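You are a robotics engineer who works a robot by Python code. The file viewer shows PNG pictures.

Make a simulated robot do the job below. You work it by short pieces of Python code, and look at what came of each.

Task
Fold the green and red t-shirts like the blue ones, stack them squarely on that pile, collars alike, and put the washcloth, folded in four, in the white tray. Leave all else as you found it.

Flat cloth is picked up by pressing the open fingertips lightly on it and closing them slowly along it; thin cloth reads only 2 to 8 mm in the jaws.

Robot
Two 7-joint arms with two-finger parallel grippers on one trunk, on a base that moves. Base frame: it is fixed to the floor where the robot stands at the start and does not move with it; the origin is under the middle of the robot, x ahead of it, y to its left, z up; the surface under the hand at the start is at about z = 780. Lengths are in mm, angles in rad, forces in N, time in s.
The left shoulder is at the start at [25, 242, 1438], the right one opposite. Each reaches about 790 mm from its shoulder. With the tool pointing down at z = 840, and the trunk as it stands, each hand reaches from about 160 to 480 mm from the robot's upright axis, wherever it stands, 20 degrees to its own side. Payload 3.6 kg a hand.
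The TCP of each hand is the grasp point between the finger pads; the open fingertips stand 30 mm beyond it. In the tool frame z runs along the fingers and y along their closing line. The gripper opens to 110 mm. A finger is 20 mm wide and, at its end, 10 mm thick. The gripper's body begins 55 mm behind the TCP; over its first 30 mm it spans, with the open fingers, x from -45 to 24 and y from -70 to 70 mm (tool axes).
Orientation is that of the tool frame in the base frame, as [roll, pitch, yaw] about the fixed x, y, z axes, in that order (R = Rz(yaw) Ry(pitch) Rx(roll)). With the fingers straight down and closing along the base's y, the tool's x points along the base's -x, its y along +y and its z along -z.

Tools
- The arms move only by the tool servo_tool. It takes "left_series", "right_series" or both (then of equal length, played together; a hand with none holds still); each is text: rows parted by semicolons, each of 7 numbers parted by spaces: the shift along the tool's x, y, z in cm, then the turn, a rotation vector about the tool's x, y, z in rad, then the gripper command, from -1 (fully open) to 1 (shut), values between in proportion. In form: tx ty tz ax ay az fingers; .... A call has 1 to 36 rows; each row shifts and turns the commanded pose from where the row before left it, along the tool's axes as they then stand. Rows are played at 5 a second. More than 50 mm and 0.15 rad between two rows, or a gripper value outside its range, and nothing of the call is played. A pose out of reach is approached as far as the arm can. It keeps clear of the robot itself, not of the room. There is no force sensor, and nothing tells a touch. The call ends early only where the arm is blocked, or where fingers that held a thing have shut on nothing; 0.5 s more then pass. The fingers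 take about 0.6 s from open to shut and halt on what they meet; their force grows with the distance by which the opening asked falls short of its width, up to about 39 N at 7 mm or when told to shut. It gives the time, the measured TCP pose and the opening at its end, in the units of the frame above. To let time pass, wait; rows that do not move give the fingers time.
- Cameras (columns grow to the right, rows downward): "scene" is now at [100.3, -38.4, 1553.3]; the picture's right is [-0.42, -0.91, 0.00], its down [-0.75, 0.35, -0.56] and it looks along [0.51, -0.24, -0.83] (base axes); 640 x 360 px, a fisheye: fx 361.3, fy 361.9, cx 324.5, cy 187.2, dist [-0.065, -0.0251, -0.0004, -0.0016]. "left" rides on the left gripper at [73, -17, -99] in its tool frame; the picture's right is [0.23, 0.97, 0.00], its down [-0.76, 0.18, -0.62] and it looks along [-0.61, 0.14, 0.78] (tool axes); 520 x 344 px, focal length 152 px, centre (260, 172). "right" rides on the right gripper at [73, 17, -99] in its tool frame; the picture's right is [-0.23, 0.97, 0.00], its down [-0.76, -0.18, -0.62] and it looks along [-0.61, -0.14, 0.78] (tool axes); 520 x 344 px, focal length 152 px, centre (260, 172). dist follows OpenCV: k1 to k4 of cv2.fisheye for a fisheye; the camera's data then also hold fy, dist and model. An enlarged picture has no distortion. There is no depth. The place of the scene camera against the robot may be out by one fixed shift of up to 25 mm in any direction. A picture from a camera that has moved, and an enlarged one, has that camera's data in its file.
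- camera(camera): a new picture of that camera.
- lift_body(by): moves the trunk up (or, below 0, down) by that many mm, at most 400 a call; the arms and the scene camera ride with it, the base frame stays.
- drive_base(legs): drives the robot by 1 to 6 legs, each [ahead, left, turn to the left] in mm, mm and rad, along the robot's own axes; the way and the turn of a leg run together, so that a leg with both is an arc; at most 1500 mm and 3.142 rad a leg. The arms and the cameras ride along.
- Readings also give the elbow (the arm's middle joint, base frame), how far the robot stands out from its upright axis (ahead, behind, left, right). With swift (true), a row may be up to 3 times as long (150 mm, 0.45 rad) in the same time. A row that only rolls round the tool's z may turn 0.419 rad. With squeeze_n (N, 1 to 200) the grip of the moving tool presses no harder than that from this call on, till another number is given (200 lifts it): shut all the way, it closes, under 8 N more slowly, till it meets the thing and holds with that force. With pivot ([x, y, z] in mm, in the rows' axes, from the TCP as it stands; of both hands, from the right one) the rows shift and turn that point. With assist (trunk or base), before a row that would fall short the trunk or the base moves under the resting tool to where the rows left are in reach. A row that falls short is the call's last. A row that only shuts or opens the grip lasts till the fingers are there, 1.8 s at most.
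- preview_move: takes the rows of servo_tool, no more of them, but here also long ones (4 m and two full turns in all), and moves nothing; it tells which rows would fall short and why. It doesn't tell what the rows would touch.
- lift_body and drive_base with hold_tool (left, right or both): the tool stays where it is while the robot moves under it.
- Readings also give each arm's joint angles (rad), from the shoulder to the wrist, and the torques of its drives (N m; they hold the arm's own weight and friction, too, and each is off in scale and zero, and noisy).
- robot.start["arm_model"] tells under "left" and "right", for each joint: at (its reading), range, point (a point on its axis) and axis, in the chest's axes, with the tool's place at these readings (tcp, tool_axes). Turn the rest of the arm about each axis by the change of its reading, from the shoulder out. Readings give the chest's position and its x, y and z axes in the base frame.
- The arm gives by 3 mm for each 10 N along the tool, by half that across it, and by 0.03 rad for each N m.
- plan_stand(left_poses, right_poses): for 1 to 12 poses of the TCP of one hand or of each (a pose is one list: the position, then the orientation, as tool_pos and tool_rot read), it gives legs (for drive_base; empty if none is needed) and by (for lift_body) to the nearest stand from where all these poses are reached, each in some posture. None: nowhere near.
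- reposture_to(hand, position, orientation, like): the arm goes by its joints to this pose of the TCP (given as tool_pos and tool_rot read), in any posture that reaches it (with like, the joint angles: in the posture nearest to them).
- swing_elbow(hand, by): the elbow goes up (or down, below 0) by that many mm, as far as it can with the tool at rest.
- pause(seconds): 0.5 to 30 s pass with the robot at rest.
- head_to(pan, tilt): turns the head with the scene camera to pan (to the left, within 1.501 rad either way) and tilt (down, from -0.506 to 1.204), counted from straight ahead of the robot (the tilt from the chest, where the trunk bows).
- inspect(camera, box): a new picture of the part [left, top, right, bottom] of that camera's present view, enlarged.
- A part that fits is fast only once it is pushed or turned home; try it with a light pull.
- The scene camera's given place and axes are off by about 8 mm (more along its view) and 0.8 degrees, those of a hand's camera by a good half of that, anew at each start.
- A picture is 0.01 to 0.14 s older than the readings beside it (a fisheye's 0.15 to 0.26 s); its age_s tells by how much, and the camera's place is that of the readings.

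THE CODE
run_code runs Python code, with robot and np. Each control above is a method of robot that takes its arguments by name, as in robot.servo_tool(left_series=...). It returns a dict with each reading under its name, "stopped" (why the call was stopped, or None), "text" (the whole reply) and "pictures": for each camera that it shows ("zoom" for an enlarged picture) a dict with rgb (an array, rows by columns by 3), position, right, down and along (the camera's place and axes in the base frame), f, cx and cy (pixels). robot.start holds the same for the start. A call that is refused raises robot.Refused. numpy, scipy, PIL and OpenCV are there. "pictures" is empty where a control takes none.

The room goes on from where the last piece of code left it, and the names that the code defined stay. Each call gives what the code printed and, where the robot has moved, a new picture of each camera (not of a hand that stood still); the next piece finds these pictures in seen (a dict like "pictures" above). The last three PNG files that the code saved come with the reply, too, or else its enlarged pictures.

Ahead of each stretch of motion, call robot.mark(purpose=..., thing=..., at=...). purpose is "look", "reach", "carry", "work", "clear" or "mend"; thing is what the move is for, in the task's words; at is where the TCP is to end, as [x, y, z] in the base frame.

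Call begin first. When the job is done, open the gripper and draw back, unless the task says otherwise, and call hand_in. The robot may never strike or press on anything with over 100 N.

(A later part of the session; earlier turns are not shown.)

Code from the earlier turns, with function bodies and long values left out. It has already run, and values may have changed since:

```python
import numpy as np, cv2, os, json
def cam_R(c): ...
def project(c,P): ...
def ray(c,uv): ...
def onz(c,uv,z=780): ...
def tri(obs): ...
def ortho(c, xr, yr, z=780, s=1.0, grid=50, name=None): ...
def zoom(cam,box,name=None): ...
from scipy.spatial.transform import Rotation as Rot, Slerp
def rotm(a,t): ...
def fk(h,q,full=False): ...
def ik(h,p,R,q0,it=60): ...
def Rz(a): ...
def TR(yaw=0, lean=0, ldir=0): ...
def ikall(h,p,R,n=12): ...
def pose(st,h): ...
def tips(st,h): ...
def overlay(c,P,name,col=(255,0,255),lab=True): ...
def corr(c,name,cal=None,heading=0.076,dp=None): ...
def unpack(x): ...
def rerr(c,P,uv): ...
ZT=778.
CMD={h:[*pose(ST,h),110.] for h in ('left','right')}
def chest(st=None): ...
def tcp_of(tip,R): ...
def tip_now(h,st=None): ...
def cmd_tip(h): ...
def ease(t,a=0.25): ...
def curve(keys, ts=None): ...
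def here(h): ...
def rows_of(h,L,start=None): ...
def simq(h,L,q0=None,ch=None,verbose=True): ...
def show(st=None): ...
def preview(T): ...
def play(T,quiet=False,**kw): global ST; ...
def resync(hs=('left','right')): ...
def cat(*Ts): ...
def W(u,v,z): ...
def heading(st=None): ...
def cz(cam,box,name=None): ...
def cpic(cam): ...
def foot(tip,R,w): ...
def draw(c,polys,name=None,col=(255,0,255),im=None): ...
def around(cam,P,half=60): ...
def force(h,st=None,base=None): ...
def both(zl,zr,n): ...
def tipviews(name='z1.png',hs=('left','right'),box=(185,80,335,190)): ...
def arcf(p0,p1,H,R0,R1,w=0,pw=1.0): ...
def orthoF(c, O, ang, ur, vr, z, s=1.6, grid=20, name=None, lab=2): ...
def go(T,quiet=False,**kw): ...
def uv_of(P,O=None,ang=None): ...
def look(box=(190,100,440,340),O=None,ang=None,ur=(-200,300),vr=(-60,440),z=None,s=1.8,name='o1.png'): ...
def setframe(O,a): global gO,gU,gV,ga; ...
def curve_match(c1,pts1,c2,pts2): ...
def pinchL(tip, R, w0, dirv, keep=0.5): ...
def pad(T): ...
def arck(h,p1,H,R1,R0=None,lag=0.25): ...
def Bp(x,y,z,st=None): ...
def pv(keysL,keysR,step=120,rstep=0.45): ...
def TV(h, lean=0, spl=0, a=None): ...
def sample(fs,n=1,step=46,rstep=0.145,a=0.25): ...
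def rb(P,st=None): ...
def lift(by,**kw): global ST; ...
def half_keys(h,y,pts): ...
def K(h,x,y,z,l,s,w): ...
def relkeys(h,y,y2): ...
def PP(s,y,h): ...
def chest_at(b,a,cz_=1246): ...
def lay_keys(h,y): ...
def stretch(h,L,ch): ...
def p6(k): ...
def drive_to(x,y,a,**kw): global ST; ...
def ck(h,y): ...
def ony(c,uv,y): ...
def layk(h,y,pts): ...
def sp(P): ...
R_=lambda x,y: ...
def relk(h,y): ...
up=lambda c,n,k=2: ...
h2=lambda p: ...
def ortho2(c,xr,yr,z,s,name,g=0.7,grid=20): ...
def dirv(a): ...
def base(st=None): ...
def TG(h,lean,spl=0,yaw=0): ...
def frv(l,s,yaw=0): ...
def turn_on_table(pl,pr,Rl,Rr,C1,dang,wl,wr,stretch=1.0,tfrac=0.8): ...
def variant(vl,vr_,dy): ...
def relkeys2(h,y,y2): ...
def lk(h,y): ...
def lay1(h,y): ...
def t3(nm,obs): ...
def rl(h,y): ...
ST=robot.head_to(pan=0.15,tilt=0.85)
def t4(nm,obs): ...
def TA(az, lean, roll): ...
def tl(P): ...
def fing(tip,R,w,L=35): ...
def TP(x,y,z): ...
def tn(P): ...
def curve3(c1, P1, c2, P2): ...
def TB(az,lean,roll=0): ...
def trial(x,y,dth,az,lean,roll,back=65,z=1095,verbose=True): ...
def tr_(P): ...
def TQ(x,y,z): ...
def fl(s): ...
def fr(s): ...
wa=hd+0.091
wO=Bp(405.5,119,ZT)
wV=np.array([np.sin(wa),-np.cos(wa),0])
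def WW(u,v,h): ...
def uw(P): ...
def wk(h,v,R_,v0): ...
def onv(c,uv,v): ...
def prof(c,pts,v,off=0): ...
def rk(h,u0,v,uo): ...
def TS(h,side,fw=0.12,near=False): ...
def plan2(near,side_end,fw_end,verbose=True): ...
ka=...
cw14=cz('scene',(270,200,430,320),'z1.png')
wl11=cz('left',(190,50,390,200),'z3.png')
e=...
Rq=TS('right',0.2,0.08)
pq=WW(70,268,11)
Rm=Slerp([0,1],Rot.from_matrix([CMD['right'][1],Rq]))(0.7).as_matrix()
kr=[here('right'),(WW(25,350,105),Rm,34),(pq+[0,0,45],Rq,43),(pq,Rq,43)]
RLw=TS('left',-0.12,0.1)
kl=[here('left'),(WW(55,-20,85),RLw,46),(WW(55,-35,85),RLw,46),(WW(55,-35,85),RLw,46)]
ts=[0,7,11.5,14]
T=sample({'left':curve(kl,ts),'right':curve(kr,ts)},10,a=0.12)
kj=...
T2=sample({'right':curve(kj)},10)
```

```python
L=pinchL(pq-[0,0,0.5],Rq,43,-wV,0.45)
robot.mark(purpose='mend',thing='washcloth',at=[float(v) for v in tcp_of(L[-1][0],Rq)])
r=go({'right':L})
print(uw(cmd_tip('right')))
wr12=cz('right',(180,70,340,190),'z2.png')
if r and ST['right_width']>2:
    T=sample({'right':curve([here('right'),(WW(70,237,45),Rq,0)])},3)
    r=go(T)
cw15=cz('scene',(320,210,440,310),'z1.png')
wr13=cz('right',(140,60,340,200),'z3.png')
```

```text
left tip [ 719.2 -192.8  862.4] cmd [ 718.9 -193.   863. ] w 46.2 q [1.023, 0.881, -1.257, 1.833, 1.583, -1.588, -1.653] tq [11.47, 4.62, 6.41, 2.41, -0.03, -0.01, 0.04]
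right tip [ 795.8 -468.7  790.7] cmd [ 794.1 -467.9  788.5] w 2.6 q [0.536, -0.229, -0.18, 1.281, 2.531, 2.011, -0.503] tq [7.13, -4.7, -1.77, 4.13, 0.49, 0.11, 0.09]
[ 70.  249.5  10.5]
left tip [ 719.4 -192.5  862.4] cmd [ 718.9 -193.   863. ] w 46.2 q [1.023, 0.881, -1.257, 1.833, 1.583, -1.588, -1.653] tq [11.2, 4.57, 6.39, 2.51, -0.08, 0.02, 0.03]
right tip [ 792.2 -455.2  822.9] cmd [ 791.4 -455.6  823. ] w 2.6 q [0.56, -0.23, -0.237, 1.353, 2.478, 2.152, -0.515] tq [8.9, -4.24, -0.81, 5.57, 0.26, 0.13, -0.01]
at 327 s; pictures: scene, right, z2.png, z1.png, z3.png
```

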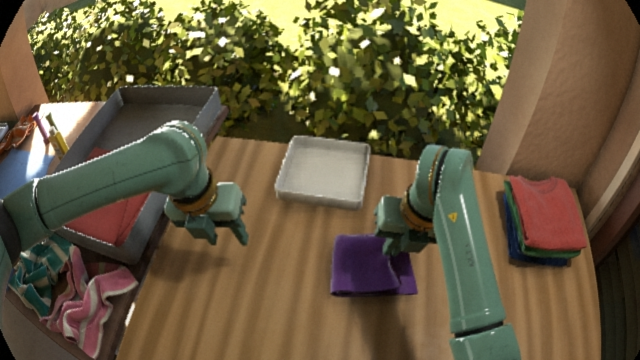

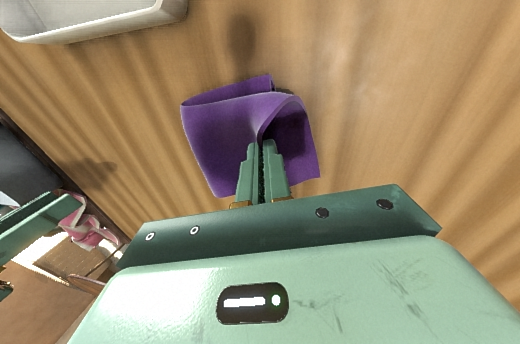

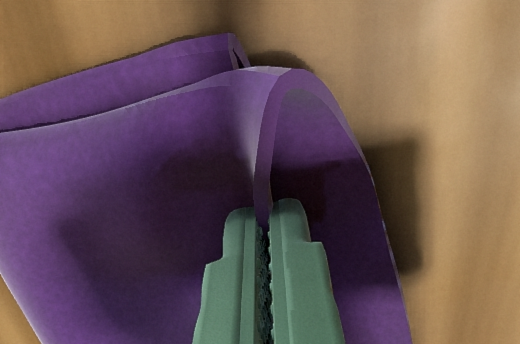

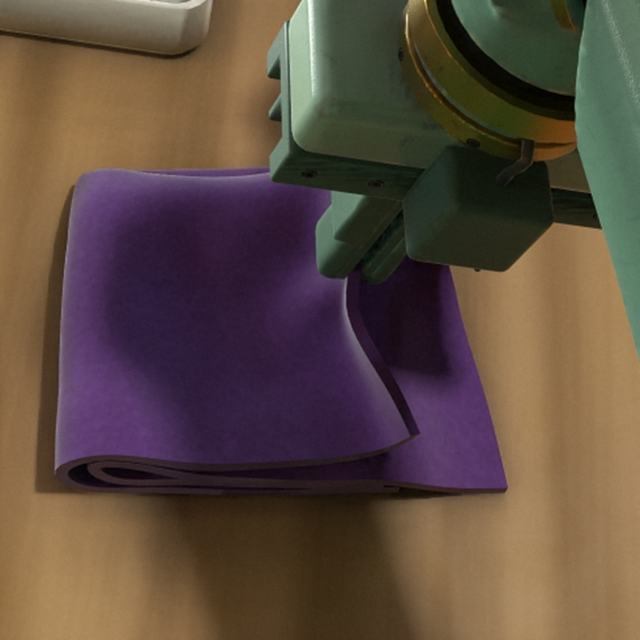

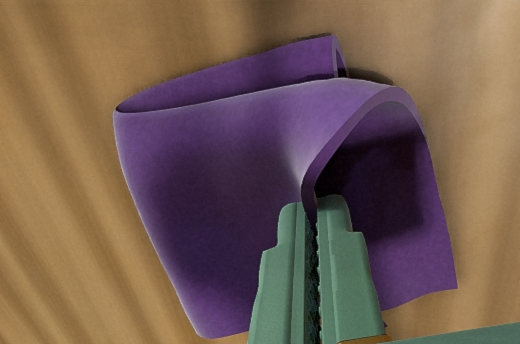

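```python
ka=[here('right'),(WW(69,262,32),TS('right',0.3,0.08),0),(WW(69,284,16),TS('right',0.35,0.08),0)]
T=sample({'right':curve(ka)},5)
robot.mark(purpose='mend',thing='washcloth',at=[float(v) for v in tcp_of(*T['right'][-1][:2])])
r=go(T)
cw15=cz('scene',(320,210,460,310),'z1.png')
orthoF(cw15,wO,wa,(-40,160),(100,360),ZT+8,s=3,name='o1.png')
wr13=cz('right',(140,60,340,200),'z3.png')
```

```text
left tip [ 719.5 -192.5  862.3] cmd [ 718.9 -193.   863. ] w 46.2 q [1.023, 0.881, -1.257, 1.833, 1.583, -1.588, -1.653] tq [11.45, 4.25, 6.4, 2.31, -0.05, 0.01, 0.03]
right tip [ 801.6 -501.3  793.2] cmd [ 800.4 -501.8  794. ] w 2.6 q [0.524, -0.168, -0.047, 1.321, 2.665, 2.056, -0.646] tq [9.46, -2.33, -0.31, 6.11, 0.38, 0.19, 0.02]
at 328 s; pictures: scene, right, z1.png, o1.png, z3.png
```

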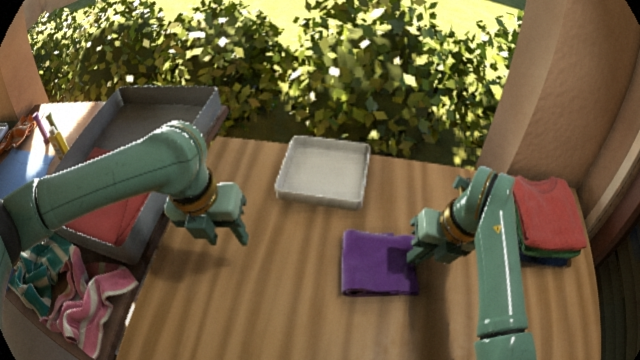

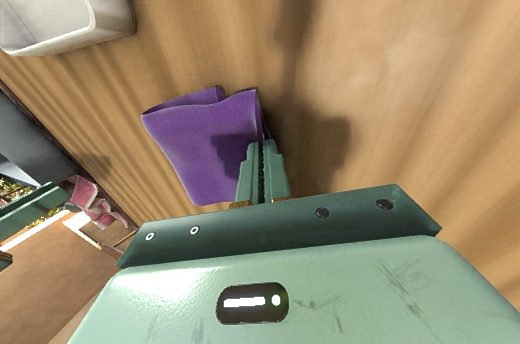

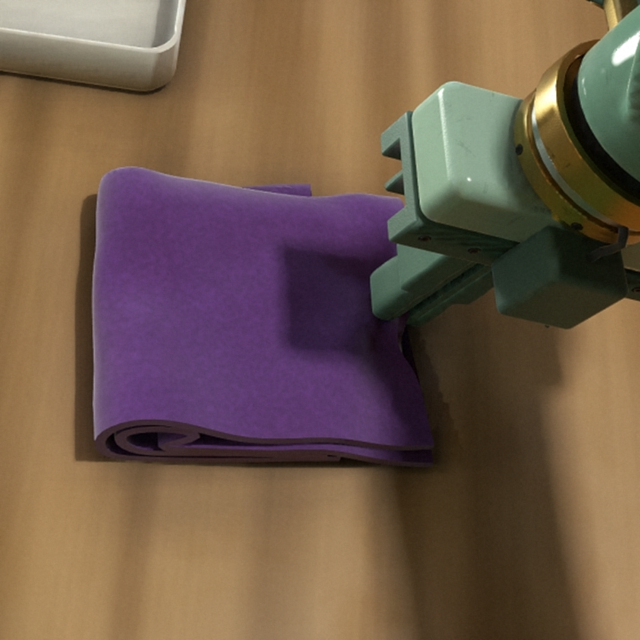

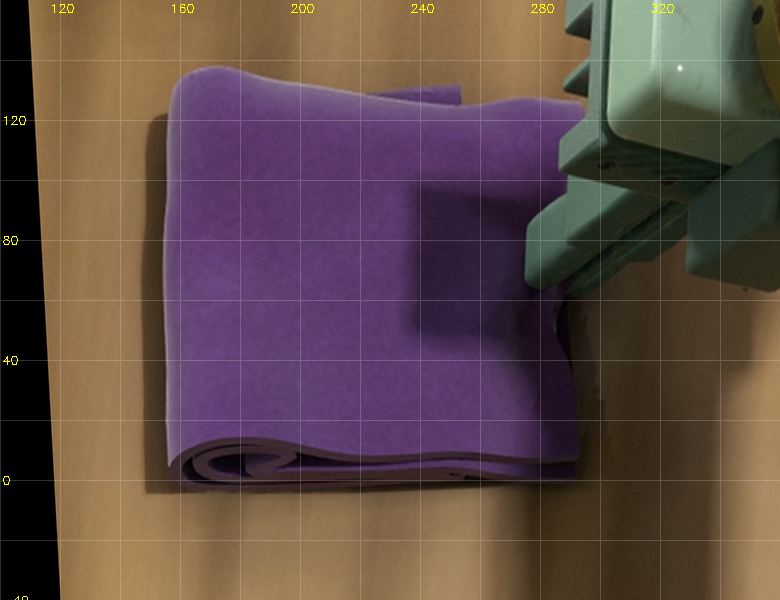

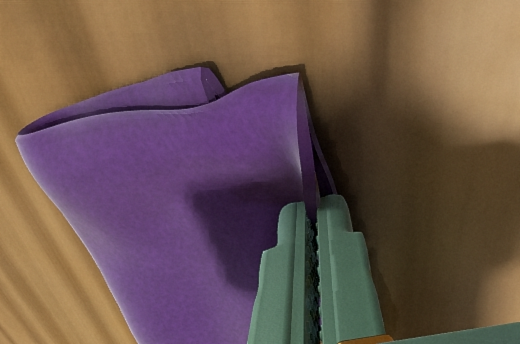

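```python
Rq=TS('right',0.115,0.03); pq=WW(62,284.5,5.5)
ka=[here('right'),(WW(69,290,18),TS('right',0.35,0.08),15),(WW(67,293,30),TS('right',0.26,0.06),26),(WW(63,286,31),TS('right',0.15,0.04),35),(pq+[0,0,10],Rq,35),(pq,Rq,35)]
T=sample({'right':curve(ka,[0,2,4,5.5,7,8.5])},9,a=0)
robot.mark(purpose='mend',thing='washcloth',at=[float(v) for v in tcp_of(pq,Rq)])
r=go(T)
cw15=cz('scene',(320,210,460,310),'z1.png')
wr13=cz('right',(180,70,340,190),'z3.png')
```

```text
left tip [ 719.1 -192.6  862.6] cmd [ 718.9 -193.   863. ] w 46.2 q [1.023, 0.881, -1.257, 1.833, 1.583, -1.588, -1.653] tq [10.9, 4.31, 6.36, 2.15, -0.08, 0.05, 0.02]
right tip [ 795.  -503.   785.1] cmd [ 793.7 -503.7  783.5] w 35.1 q [0.552, -0.176, -0.199, 1.272, 2.466, 2.103, -0.557] tq [7.83, -2.81, -0.27, 5.38, 0.12, -0.05, -0.1]
at 330 s; pictures: scene, right, z1.png, z3.png
```

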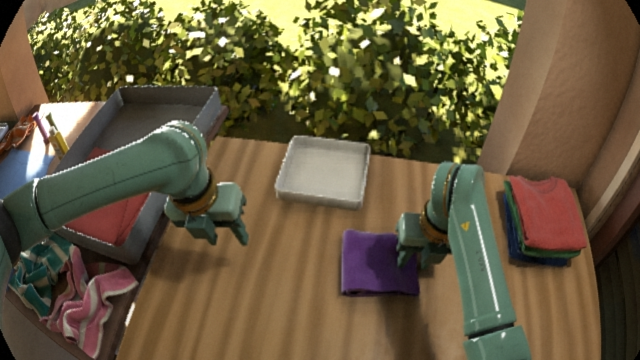

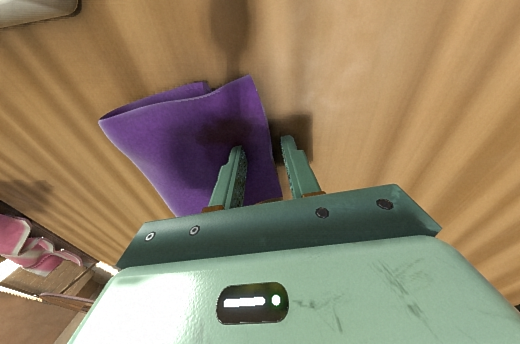

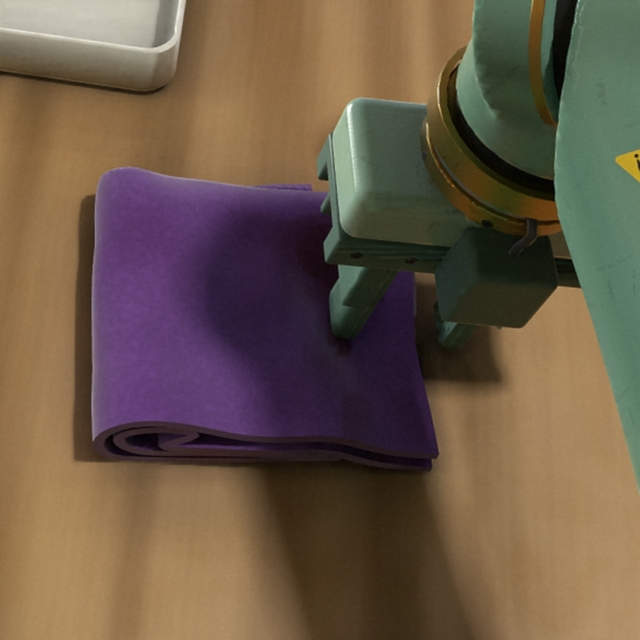

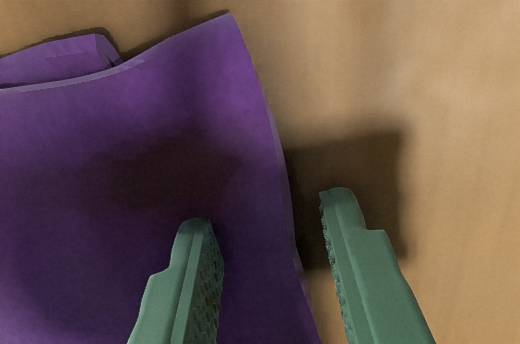

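```python
L=[]
for w,l in [(35,0.17),(29,0.2),(23,0.21),(17,0.21),(11,0.21),(5,0.21),(0,0.21),(0,0.21)]:
    ww=max(w,4); L.append((WW(62,267.5+ww/2*np.cos(l),6.8-ww/2*np.sin(l)),TS('right',l,0.03),w))
robot.mark(purpose='mend',thing='washcloth',at=[float(v) for v in tcp_of(*L[-1][:2])])
r=go({'right':L})
wr12=cz('right',(180,70,340,190),'z2.png')
if r and ST['right_width']>2:
    T=sample({'right':curve([here('right'),(WW(62,256,42),TS('right',0.2,0.05),0)])},3)
    r=go(T)
cw15=cz('scene',(320,210,460,310),'z1.png')
wr13=cz('right',(140,60,340,200),'z3.png')
```

```text
left tip [ 719.2 -192.7  862.6] cmd [ 718.9 -193.   863. ] w 46.2 q [1.023, 0.881, -1.257, 1.833, 1.583, -1.588, -1.653] tq [11.35, 4.47, 6.43, 2.45, -0.06, 0.0, 0.02]
right tip [ 792.2 -489.7  786.4] cmd [ 790.5 -489.   784.4] w 6.3 q [0.541, -0.199, -0.148, 1.276, 2.525, 2.079, -0.574] tq [7.51, -3.64, -0.87, 4.59, 0.48, 0.18, 0.09]
left tip [ 719.5 -192.5  862.4] cmd [ 718.9 -193.   863. ] w 46.2 q [1.023, 0.881, -1.257, 1.833, 1.583, -1.588, -1.653] tq [11.25, 4.74, 6.42, 2.43, -0.06, 0.03, 0.02]
right tip [ 788.3 -476.6  819.8] cmd [ 787.6 -475.9  820. ] w 4.1 q [0.55, -0.194, -0.218, 1.377, 2.463, 2.22, -0.581] tq [9.59, -4.21, -0.6, 6.37, 0.28, 0.07, -0.04]
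at 338 s; pictures: scene, right, z2.png, z1.png, z3.png
```

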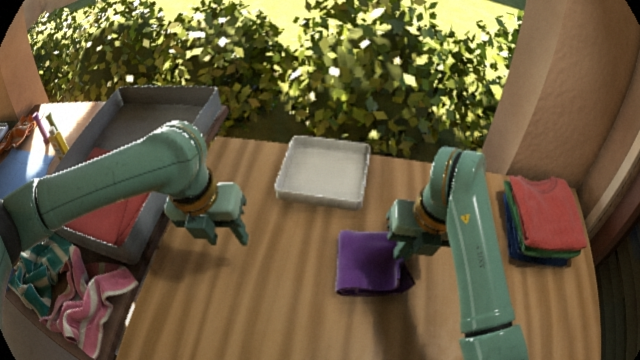

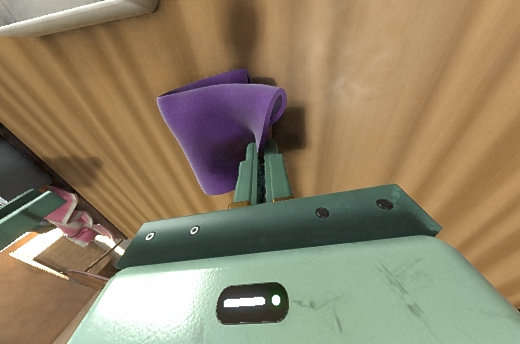

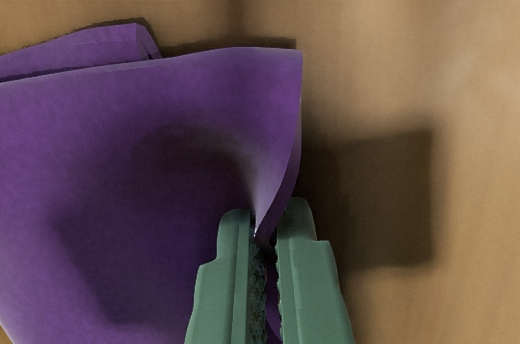

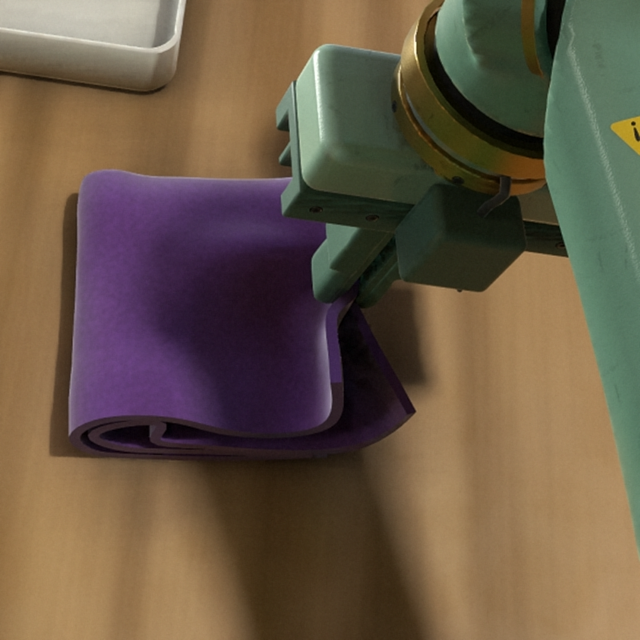

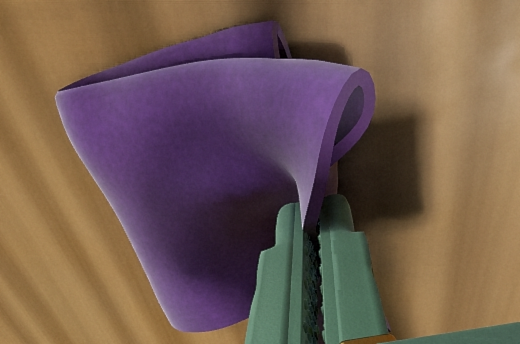

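```python
ka=[here('right'),(WW(61,215,75),TS('right',0.2,0.06),0),(WW(60,160,92),TS('right',0.15,0.08),0)]
T=sample({'right':curve(ka)},6)
robot.mark(purpose='mend',thing='washcloth',at=[float(v) for v in tcp_of(*T['right'][-1][:2])])
r=go(T)
cw15=cz('scene',(290,200,430,310),'z1.png')
orthoF(cw15,wO,wa,(-40,160),(60,320),ZT+8,s=3,name='o1.png')
wr13=cz('right',(150,50,370,200),'z3.png')
```

```text
left tip [ 719.4 -192.6  862.4] cmd [ 718.9 -193.   863. ] w 46.2 q [1.023, 0.881, -1.257, 1.831, 1.581, -1.588, -1.655] tq [11.09, 4.65, 6.37, 2.28, -0.06, 0.03, 0.03]
right tip [ 766.  -382.4  869.2] cmd [ 765.3 -382.5  870. ] w 4.1 q [0.653, -0.276, -0.483, 1.342, 2.459, 2.281, -0.328] tq [9.28, -5.73, 1.13, 6.27, 0.08, 0.04, -0.03]
at 340 s; pictures: scene, right, z1.png, o1.png, z3.png
```

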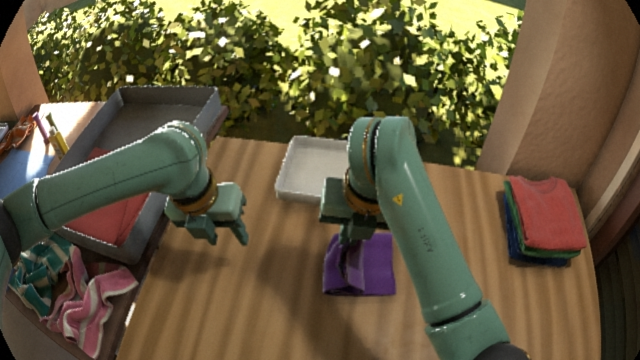

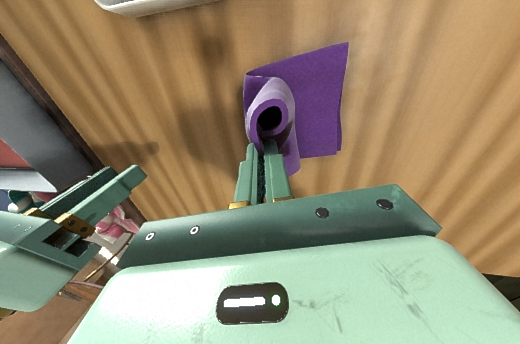

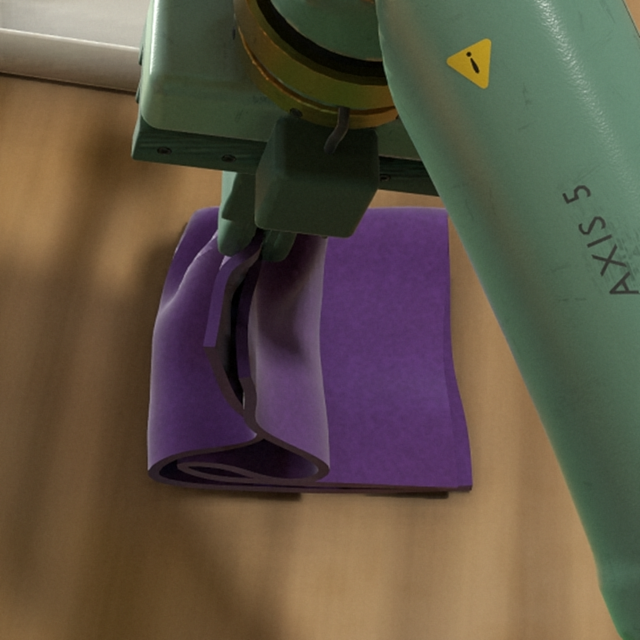

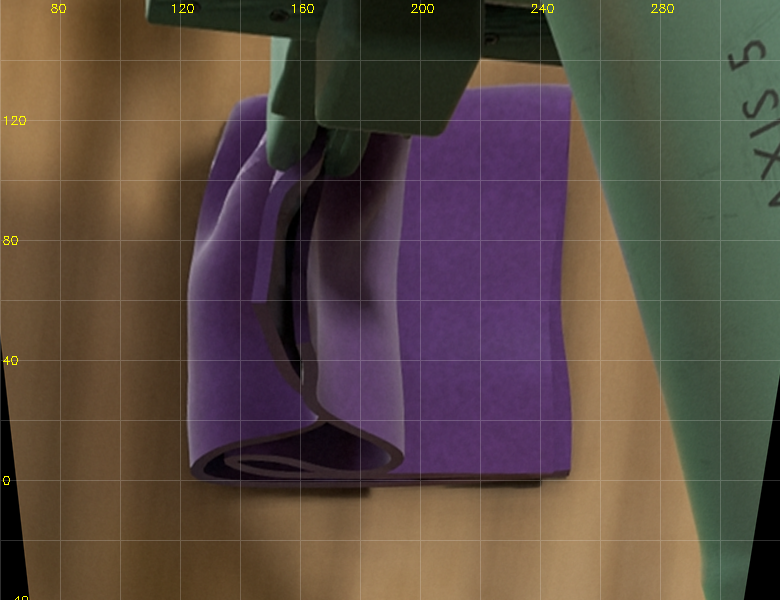

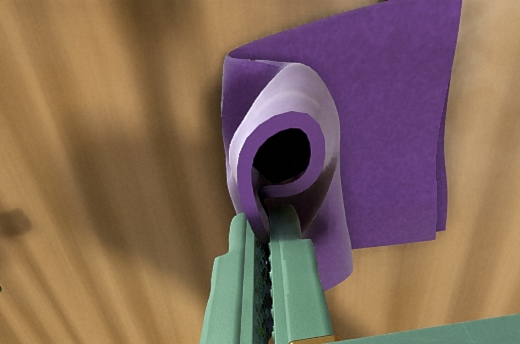

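```python
ka=[here('right'),(WW(61,191,79),TS('right',0.35,0.08),0),(WW(62,213,56),TS('right',0.52,0.08),0),(WW(62,221,42),TS('right',0.6,0.08),0)]
T=sample({'right':curve(ka)},6)
robot.mark(purpose='mend',thing='washcloth',at=[float(v) for v in tcp_of(*T['right'][-1][:2])])
r=go(T)
cw15=cz('scene',(300,210,430,310),'z1.png')
orthoF(cw15,wO,wa,(-40,160),(60,320),ZT+8,s=3,name='o1.png')
wr13=cz('right',(150,50,350,200),'z3.png')
```

```text
left tip [ 719.4 -192.5  862.4] cmd [ 718.9 -193.   863. ] w 46.2 q [1.023, 0.881, -1.257, 1.831, 1.581, -1.588, -1.655] tq [11.42, 4.03, 6.39, 2.25, -0.06, 0.01, 0.03]
right tip [ 781.5 -441.4  818.8] cmd [ 780.2 -441.7  820. ] w 3.7 q [0.496, -0.211, -0.044, 1.354, 2.875, 2.039, -0.59] tq [9.37, -3.36, -1.35, 6.3, 0.73, 0.26, 0.08]
at 342 s; pictures: scene, right, z1.png, o1.png, z3.png
```

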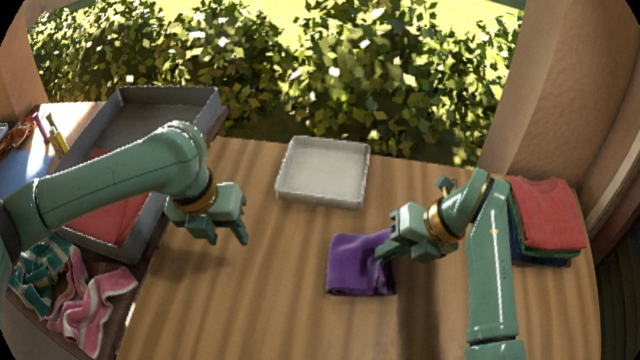

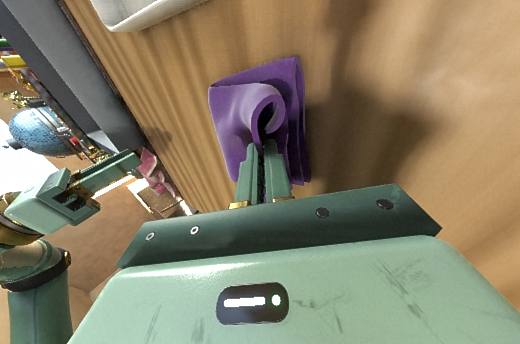

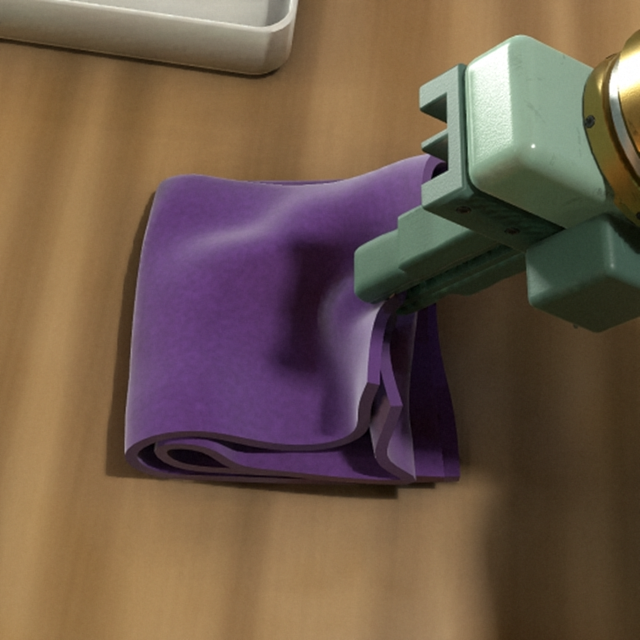

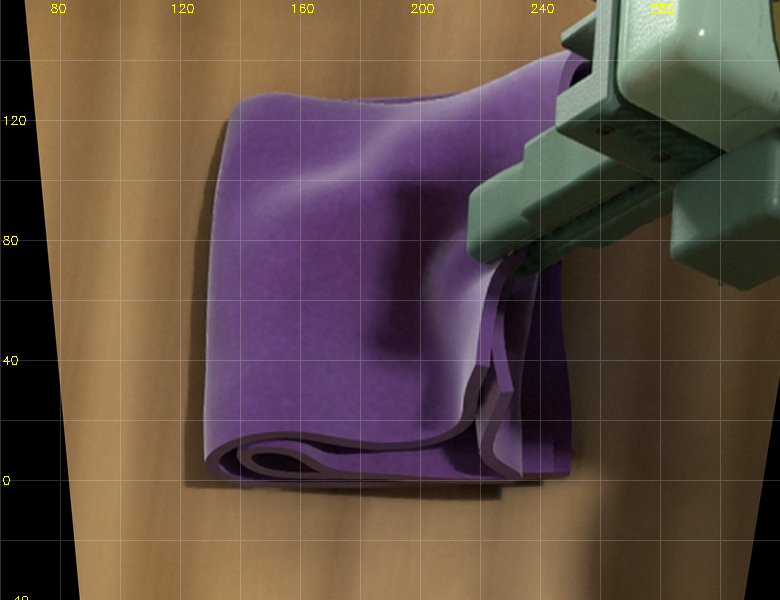

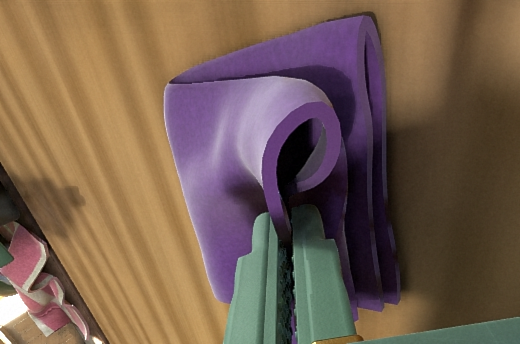

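```python
ka=[here('right'),(WW(61,180,100),TS('right',0.35,0.1),0),(WW(60,135,140),TS('right',0.18,0.14),0),(WW(60,112,140),TS('right',0.12,0.14),0)]
kl=[here('left'),(WW(55,-85,90),RLw,46)]
T=sample({'right':curve(ka),'left':curve(kl)},8)
print(preview(T))
robot.mark(purpose='mend',thing='washcloth',at=[float(v) for v in tcp_of(*T['right'][-1][:2])])
r=go(T)
cw15=cz('scene',(270,180,430,310),'z1.png')
orthoF(cw15,wO,wa,(-40,160),(40,300),ZT+8,s=3,name='o1.png')
wr13=cz('right',(170,40,370,190),'z3.png')
```

```text
every row is in reach
left tip [ 708.8 -143.9  867.6] cmd [ 708.2 -144.2  868. ] w 46.2 q [0.993, 1.011, -1.216, 1.841, 1.621, -1.525, -1.794] tq [10.28, 5.32, 6.27, 2.03, -0.11, 0.0, 0.08]
right tip [ 755.8 -335.5  917.3] cmd [ 755.  -335.6  918. ] w 3.3 q [0.766, -0.318, -0.642, 1.333, 2.471, 2.353, -0.194] tq [9.25, -6.59, 2.14, 6.31, 0.07, -0.25, -0.05]
at 345 s; pictures: scene, right, left, z1.png, o1.png, z3.png
```

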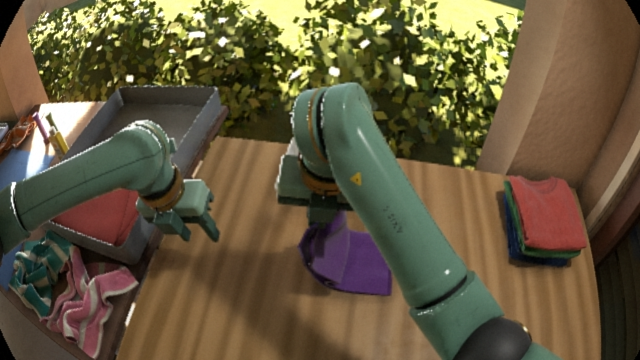

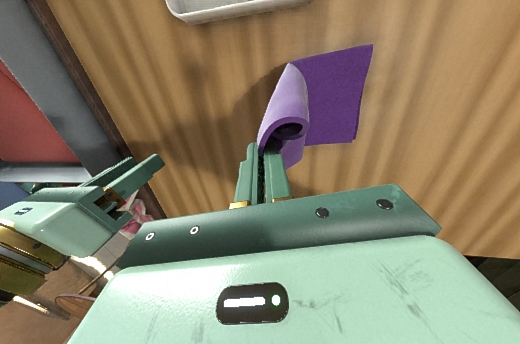

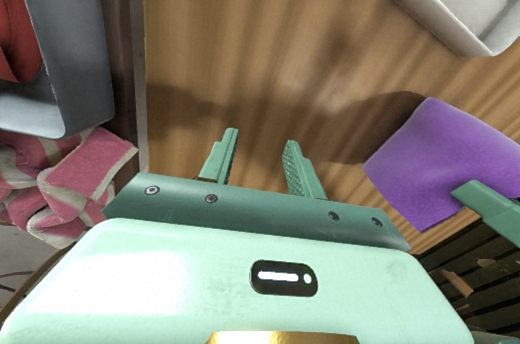

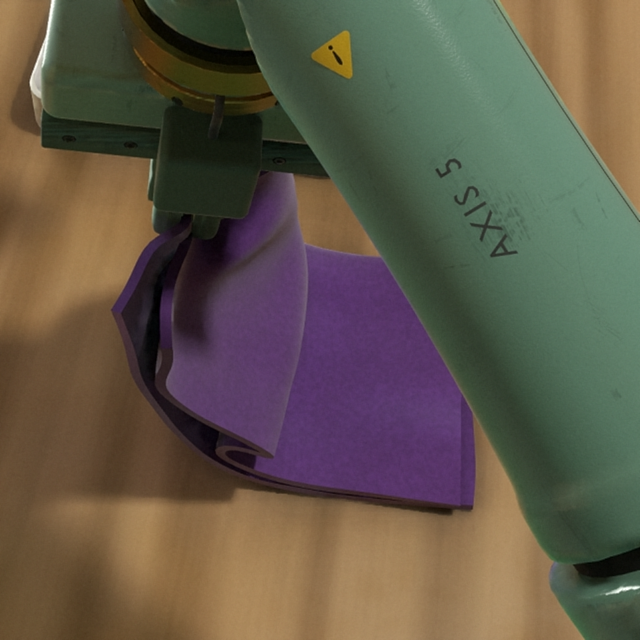

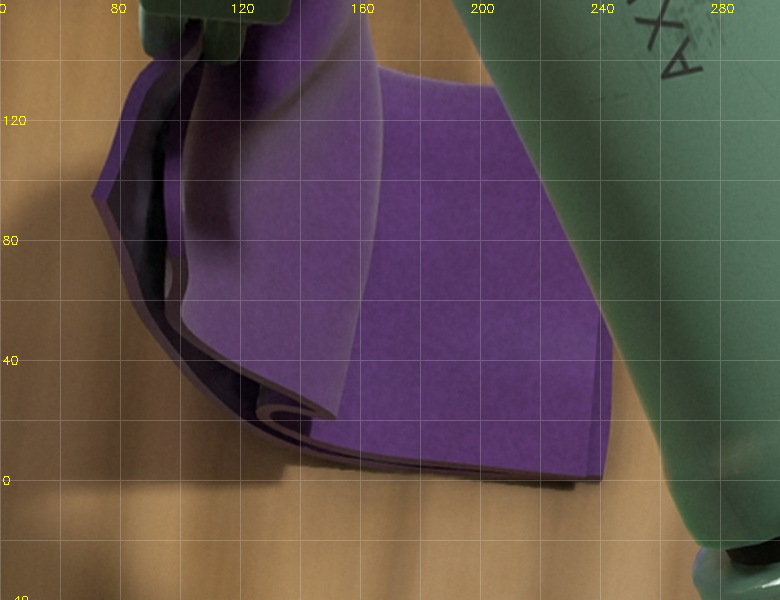

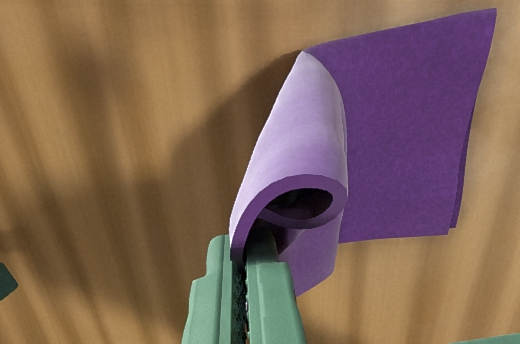

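```python
ka=[here('right'),(WW(60,106,110),TS('right',0.12,0.12),0),(WW(60,138,92),TS('right',0.25,0.1),0),(WW(60,177,72),TS('right',0.42,0.08),0),(WW(60,199,50),TS('right',0.56,0.08),0),(WW(60,205,41),TS('right',0.6,0.08),0)]
T=sample({'right':curve(ka)},9)
robot.mark(purpose='mend',thing='washcloth',at=[float(v) for v in tcp_of(*T['right'][-1][:2])])
r=go(T)
cw15=cz('scene',(295,210,425,310),'z1.png')
orthoF(cw15,wO,wa,(-40,160),(60,320),ZT+8,s=3,name='o1.png')
wr13=cz('right',(150,50,350,200),'z3.png')
```

```text
NOT PLAYED: right hand would fall short: row 8, 9 (row 8: the arm would meet the robot's body; short by 6.0 mm and 0.017 rad; another posture of the arm reaches the last pose; with assist the robot looks for a place from which the rows are in reach)
at 345 s; pictures: scene, z1.png, o1.png, z3.png
```

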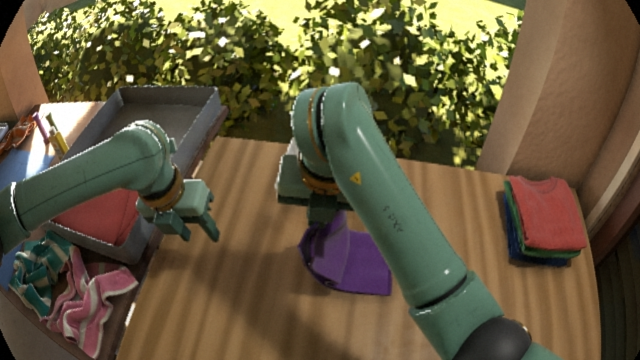

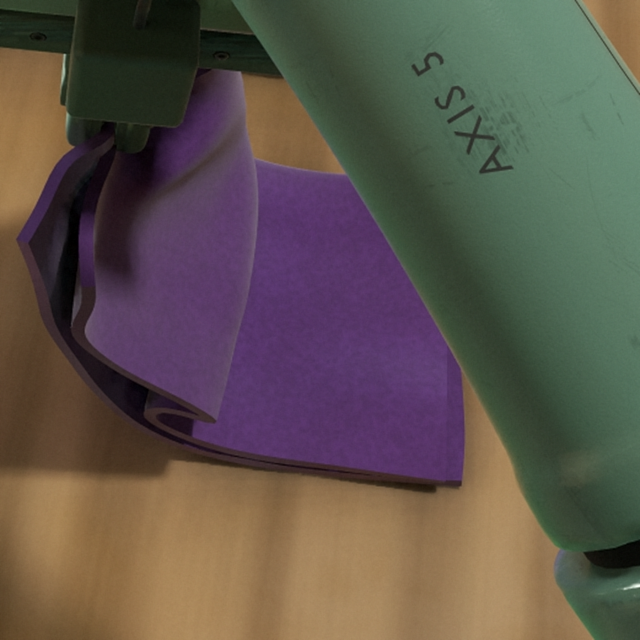

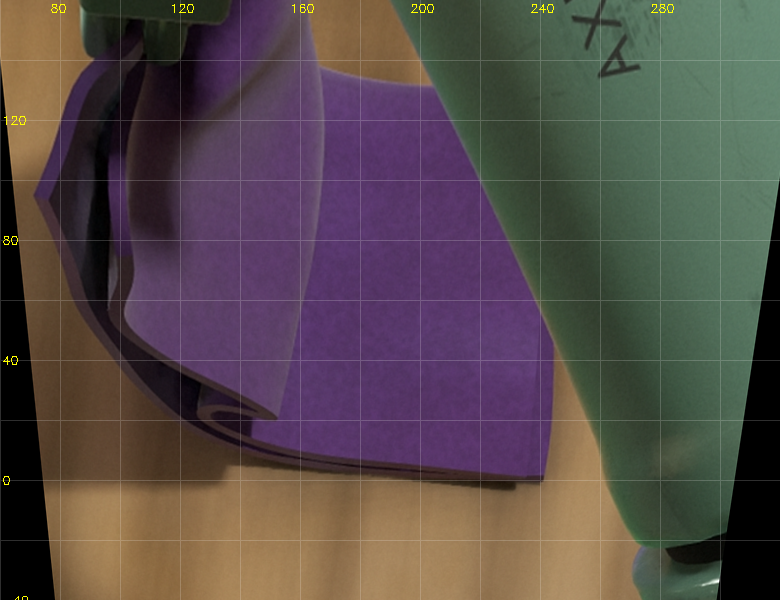

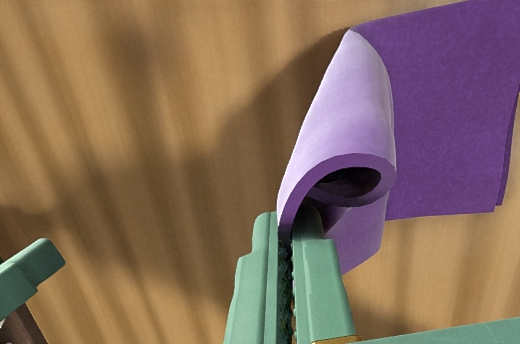

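```python
for lf,fw in [(0.52,0.06),(0.45,0.06),(0.4,0.05)]:
    ka=[here('right'),(WW(60,106,110),TS('right',0.12,0.1),0),(WW(60,138,92),TS('right',0.2,0.08),0),(WW(60,177,72),TS('right',lf-0.17,fw),0),(WW(60,199,50),TS('right',lf-0.04,fw),0),(WW(60,205,41),TS('right',lf,fw),0)]
    T=sample({'right':curve(ka)},9)
    t=preview(T); print(lf,t[:120])
    if 'every row' in t: break
robot.mark(purpose='mend',thing='washcloth',at=[float(v) for v in tcp_of(*T['right'][-1][:2])])
r=go(T)
cw15=cz('scene',(295,210,425,310),'z1.png')
orthoF(cw15,wO,wa,(-40,160),(60,320),ZT+8,s=3,name='o1.png')
wr13=cz('right',(150,50,350,200),'z3.png')
```

```text
0.52 every row is in reach
left tip [ 708.8 -144.   867.6] cmd [ 708.2 -144.2  868. ] w 46.2 q [0.995, 1.009, -1.216, 1.841, 1.621, -1.527, -1.792] tq [10.54, 5.86, 6.45, 2.03, -0.06, 0.04, 0.04]
right tip [ 775.8 -427.   818.8] cmd [ 774.8 -426.5  819. ] w 3.7 q [0.511, -0.209, -0.143, 1.347, 2.838, 2.035, -0.499] tq [8.85, -4.36, -1.05, 6.57, 0.67, 0.04, -0.04]
at 347 s; pictures: scene, right, z1.png, o1.png, z3.png
```

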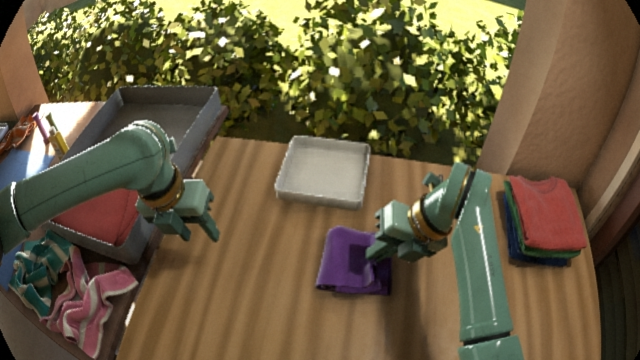

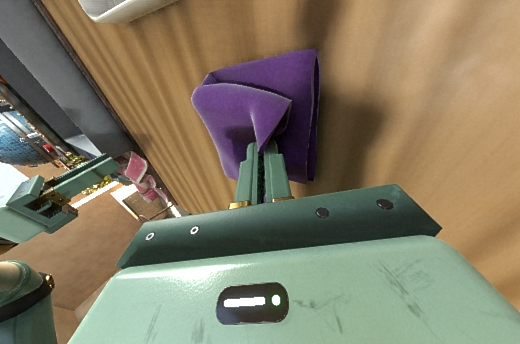

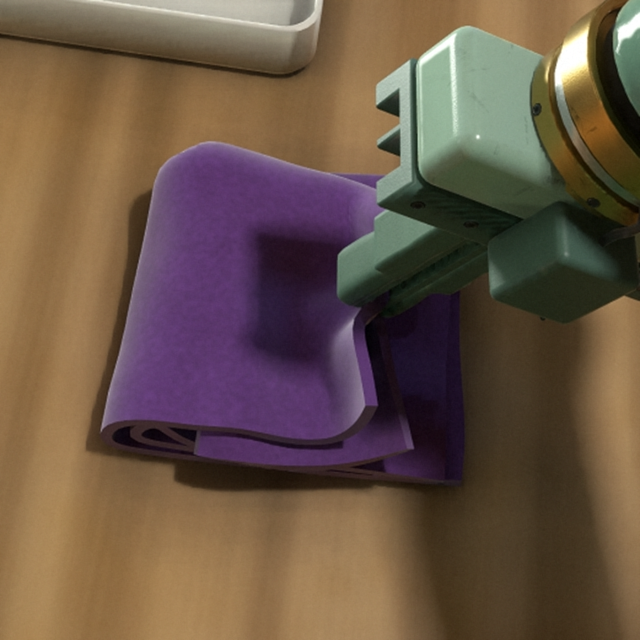

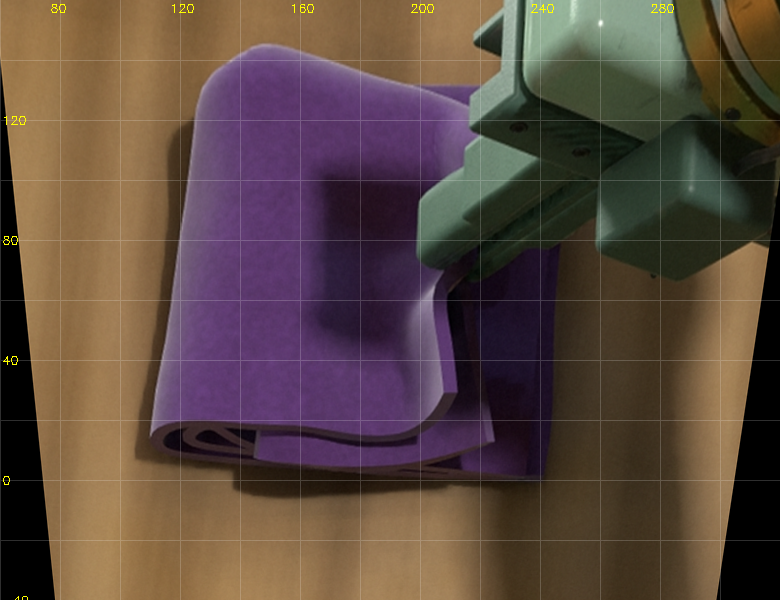

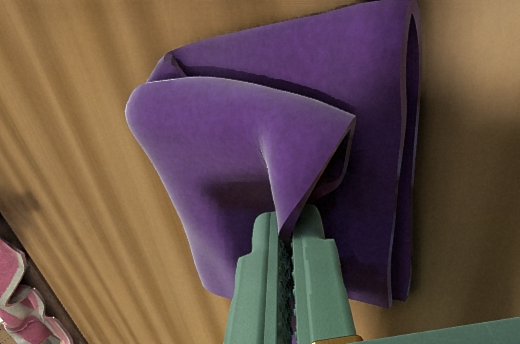

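```python
Rr=TS('right',0.52,0.06)
ka=[here('right'),(WW(60,217,33),Rr,0),(WW(60,217,33),Rr,0),(WW(60,224,31),Rr,20),(WW(60,224,31),Rr,20),(WW(59,246,62),Rr,20),(WW(45,300,100),TS('right',0.45,0.1),20)]
T=sample({'right':curve(ka,[0,2,2.5,4.5,5,8,11])},11,a=0)
print(preview(T))
robot.mark(purpose='clear',thing='washcloth',at=[float(v) for v in tcp_of(*T['right'][-1][:2])])
r=go(T)
cw15=cz('scene',(295,210,425,310),'z1.png')
orthoF(cw15,wO,wa,(-40,160),(60,320),ZT+12,s=3,name='o1.png')
wr13=cz('right',(150,70,330,200),'z3.png')
```

```text
every row is in reach
left tip [ 708.9 -144.   867.3] cmd [ 708.2 -144.2  868. ] w 46.2 q [0.993, 1.009, -1.216, 1.84, 1.62, -1.525, -1.794] tq [10.72, 5.58, 6.51, 2.35, -0.04, -0.02, 0.06]
right tip [ 781.2 -522.4  877.8] cmd [ 780.4 -522.5  878. ] w 19.6 q [0.492, -0.082, -0.054, 1.653, 2.595, 2.482, -0.796] tq [8.73, -0.79, -0.42, 5.4, 0.57, 0.27, 0.02]
at 350 s; pictures: scene, right, z1.png, o1.png, z3.png
```

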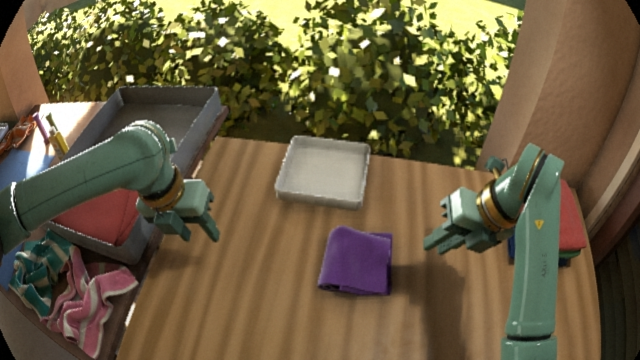

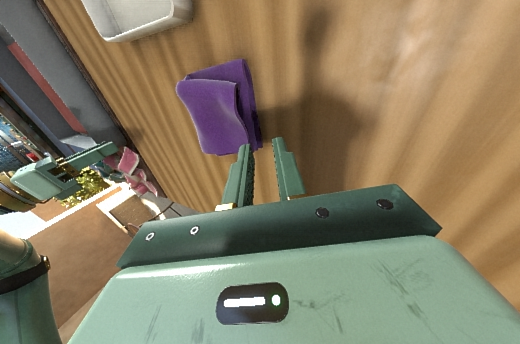

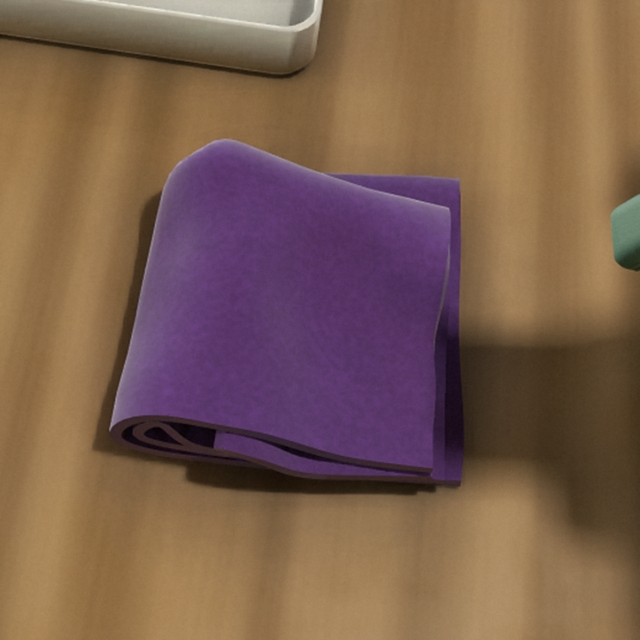

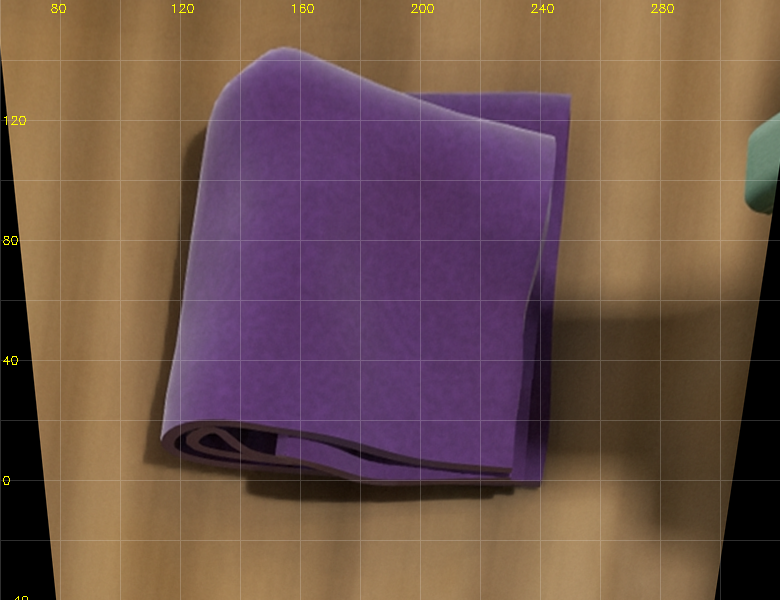

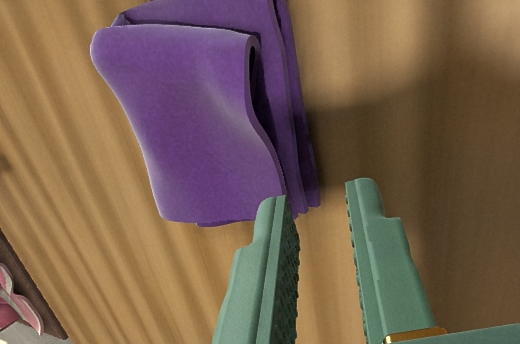

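```python
cw16=cz('scene',(312,268,372,304),'z1.png')
wr14=cz('right',(165,50,265,120),'z2.png')
wl14=cz('left',(370,70,520,190),'z3.png')
wr15=cz('right',(150,40,330,170))
for nm,o1,o2 in [('hump',(222,140),(0,0))]: pass
```

```text
at 350 s; pictures: z1.png, z2.png, z3.png
```

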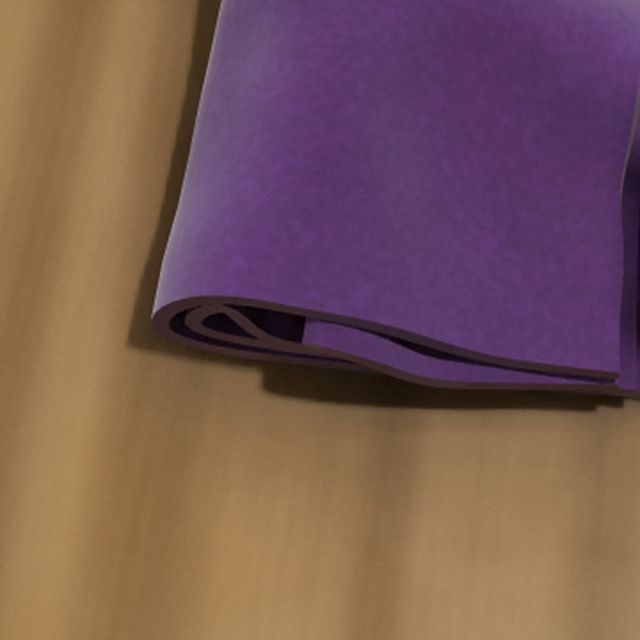

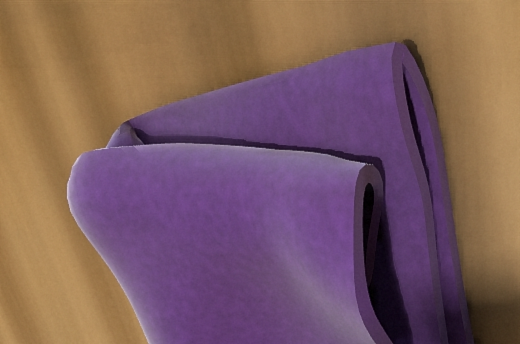

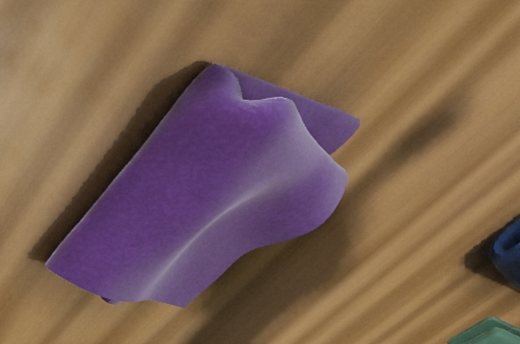

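```python
def t5(nm,obs):
    P,res=tri(obs); print(nm,uw(P),np.round(res,1)); return P
t5('hump',[(cw15,(222,141)),(wl14,(288,98)),(wr14,(82,154))])
t5('top far end',[(cw15,(449,208)),(wl14,(346,175)),(wr14,(368,165))])
t5('bottom far end',[(cw15,(460,180)),(wl14,(359,121)),(wr14,(400,42))])
t5('far apex',[(wl14,(213,64)),(wr14,(125,123))])
t5('near apex',[(cw15,(111,428)),(wl14,(47,265))])
t5('top near end',[(cw15,(432,469)),(wl14,(185,306))])
ct2=cz('scene',(265,125,385,220),'z1.png')
```

```text
hump [125.1 152.1  39.6] [0.9 3.2 2.5]
top far end [102.1 242.4  31.3] [1.  1.3 1.2]
bottom far end [127.  250.1  13.6] [0.2 2.5 2.4]
far apex [132.8 137.8   8.2] [2.8 2.8]
near apex [ 14.5 114.   11.5] [0.1 0.2]
top near end [  1.3 230.   21.1] [1.7 1.7]
at 350 s; pictures: z1.png
```

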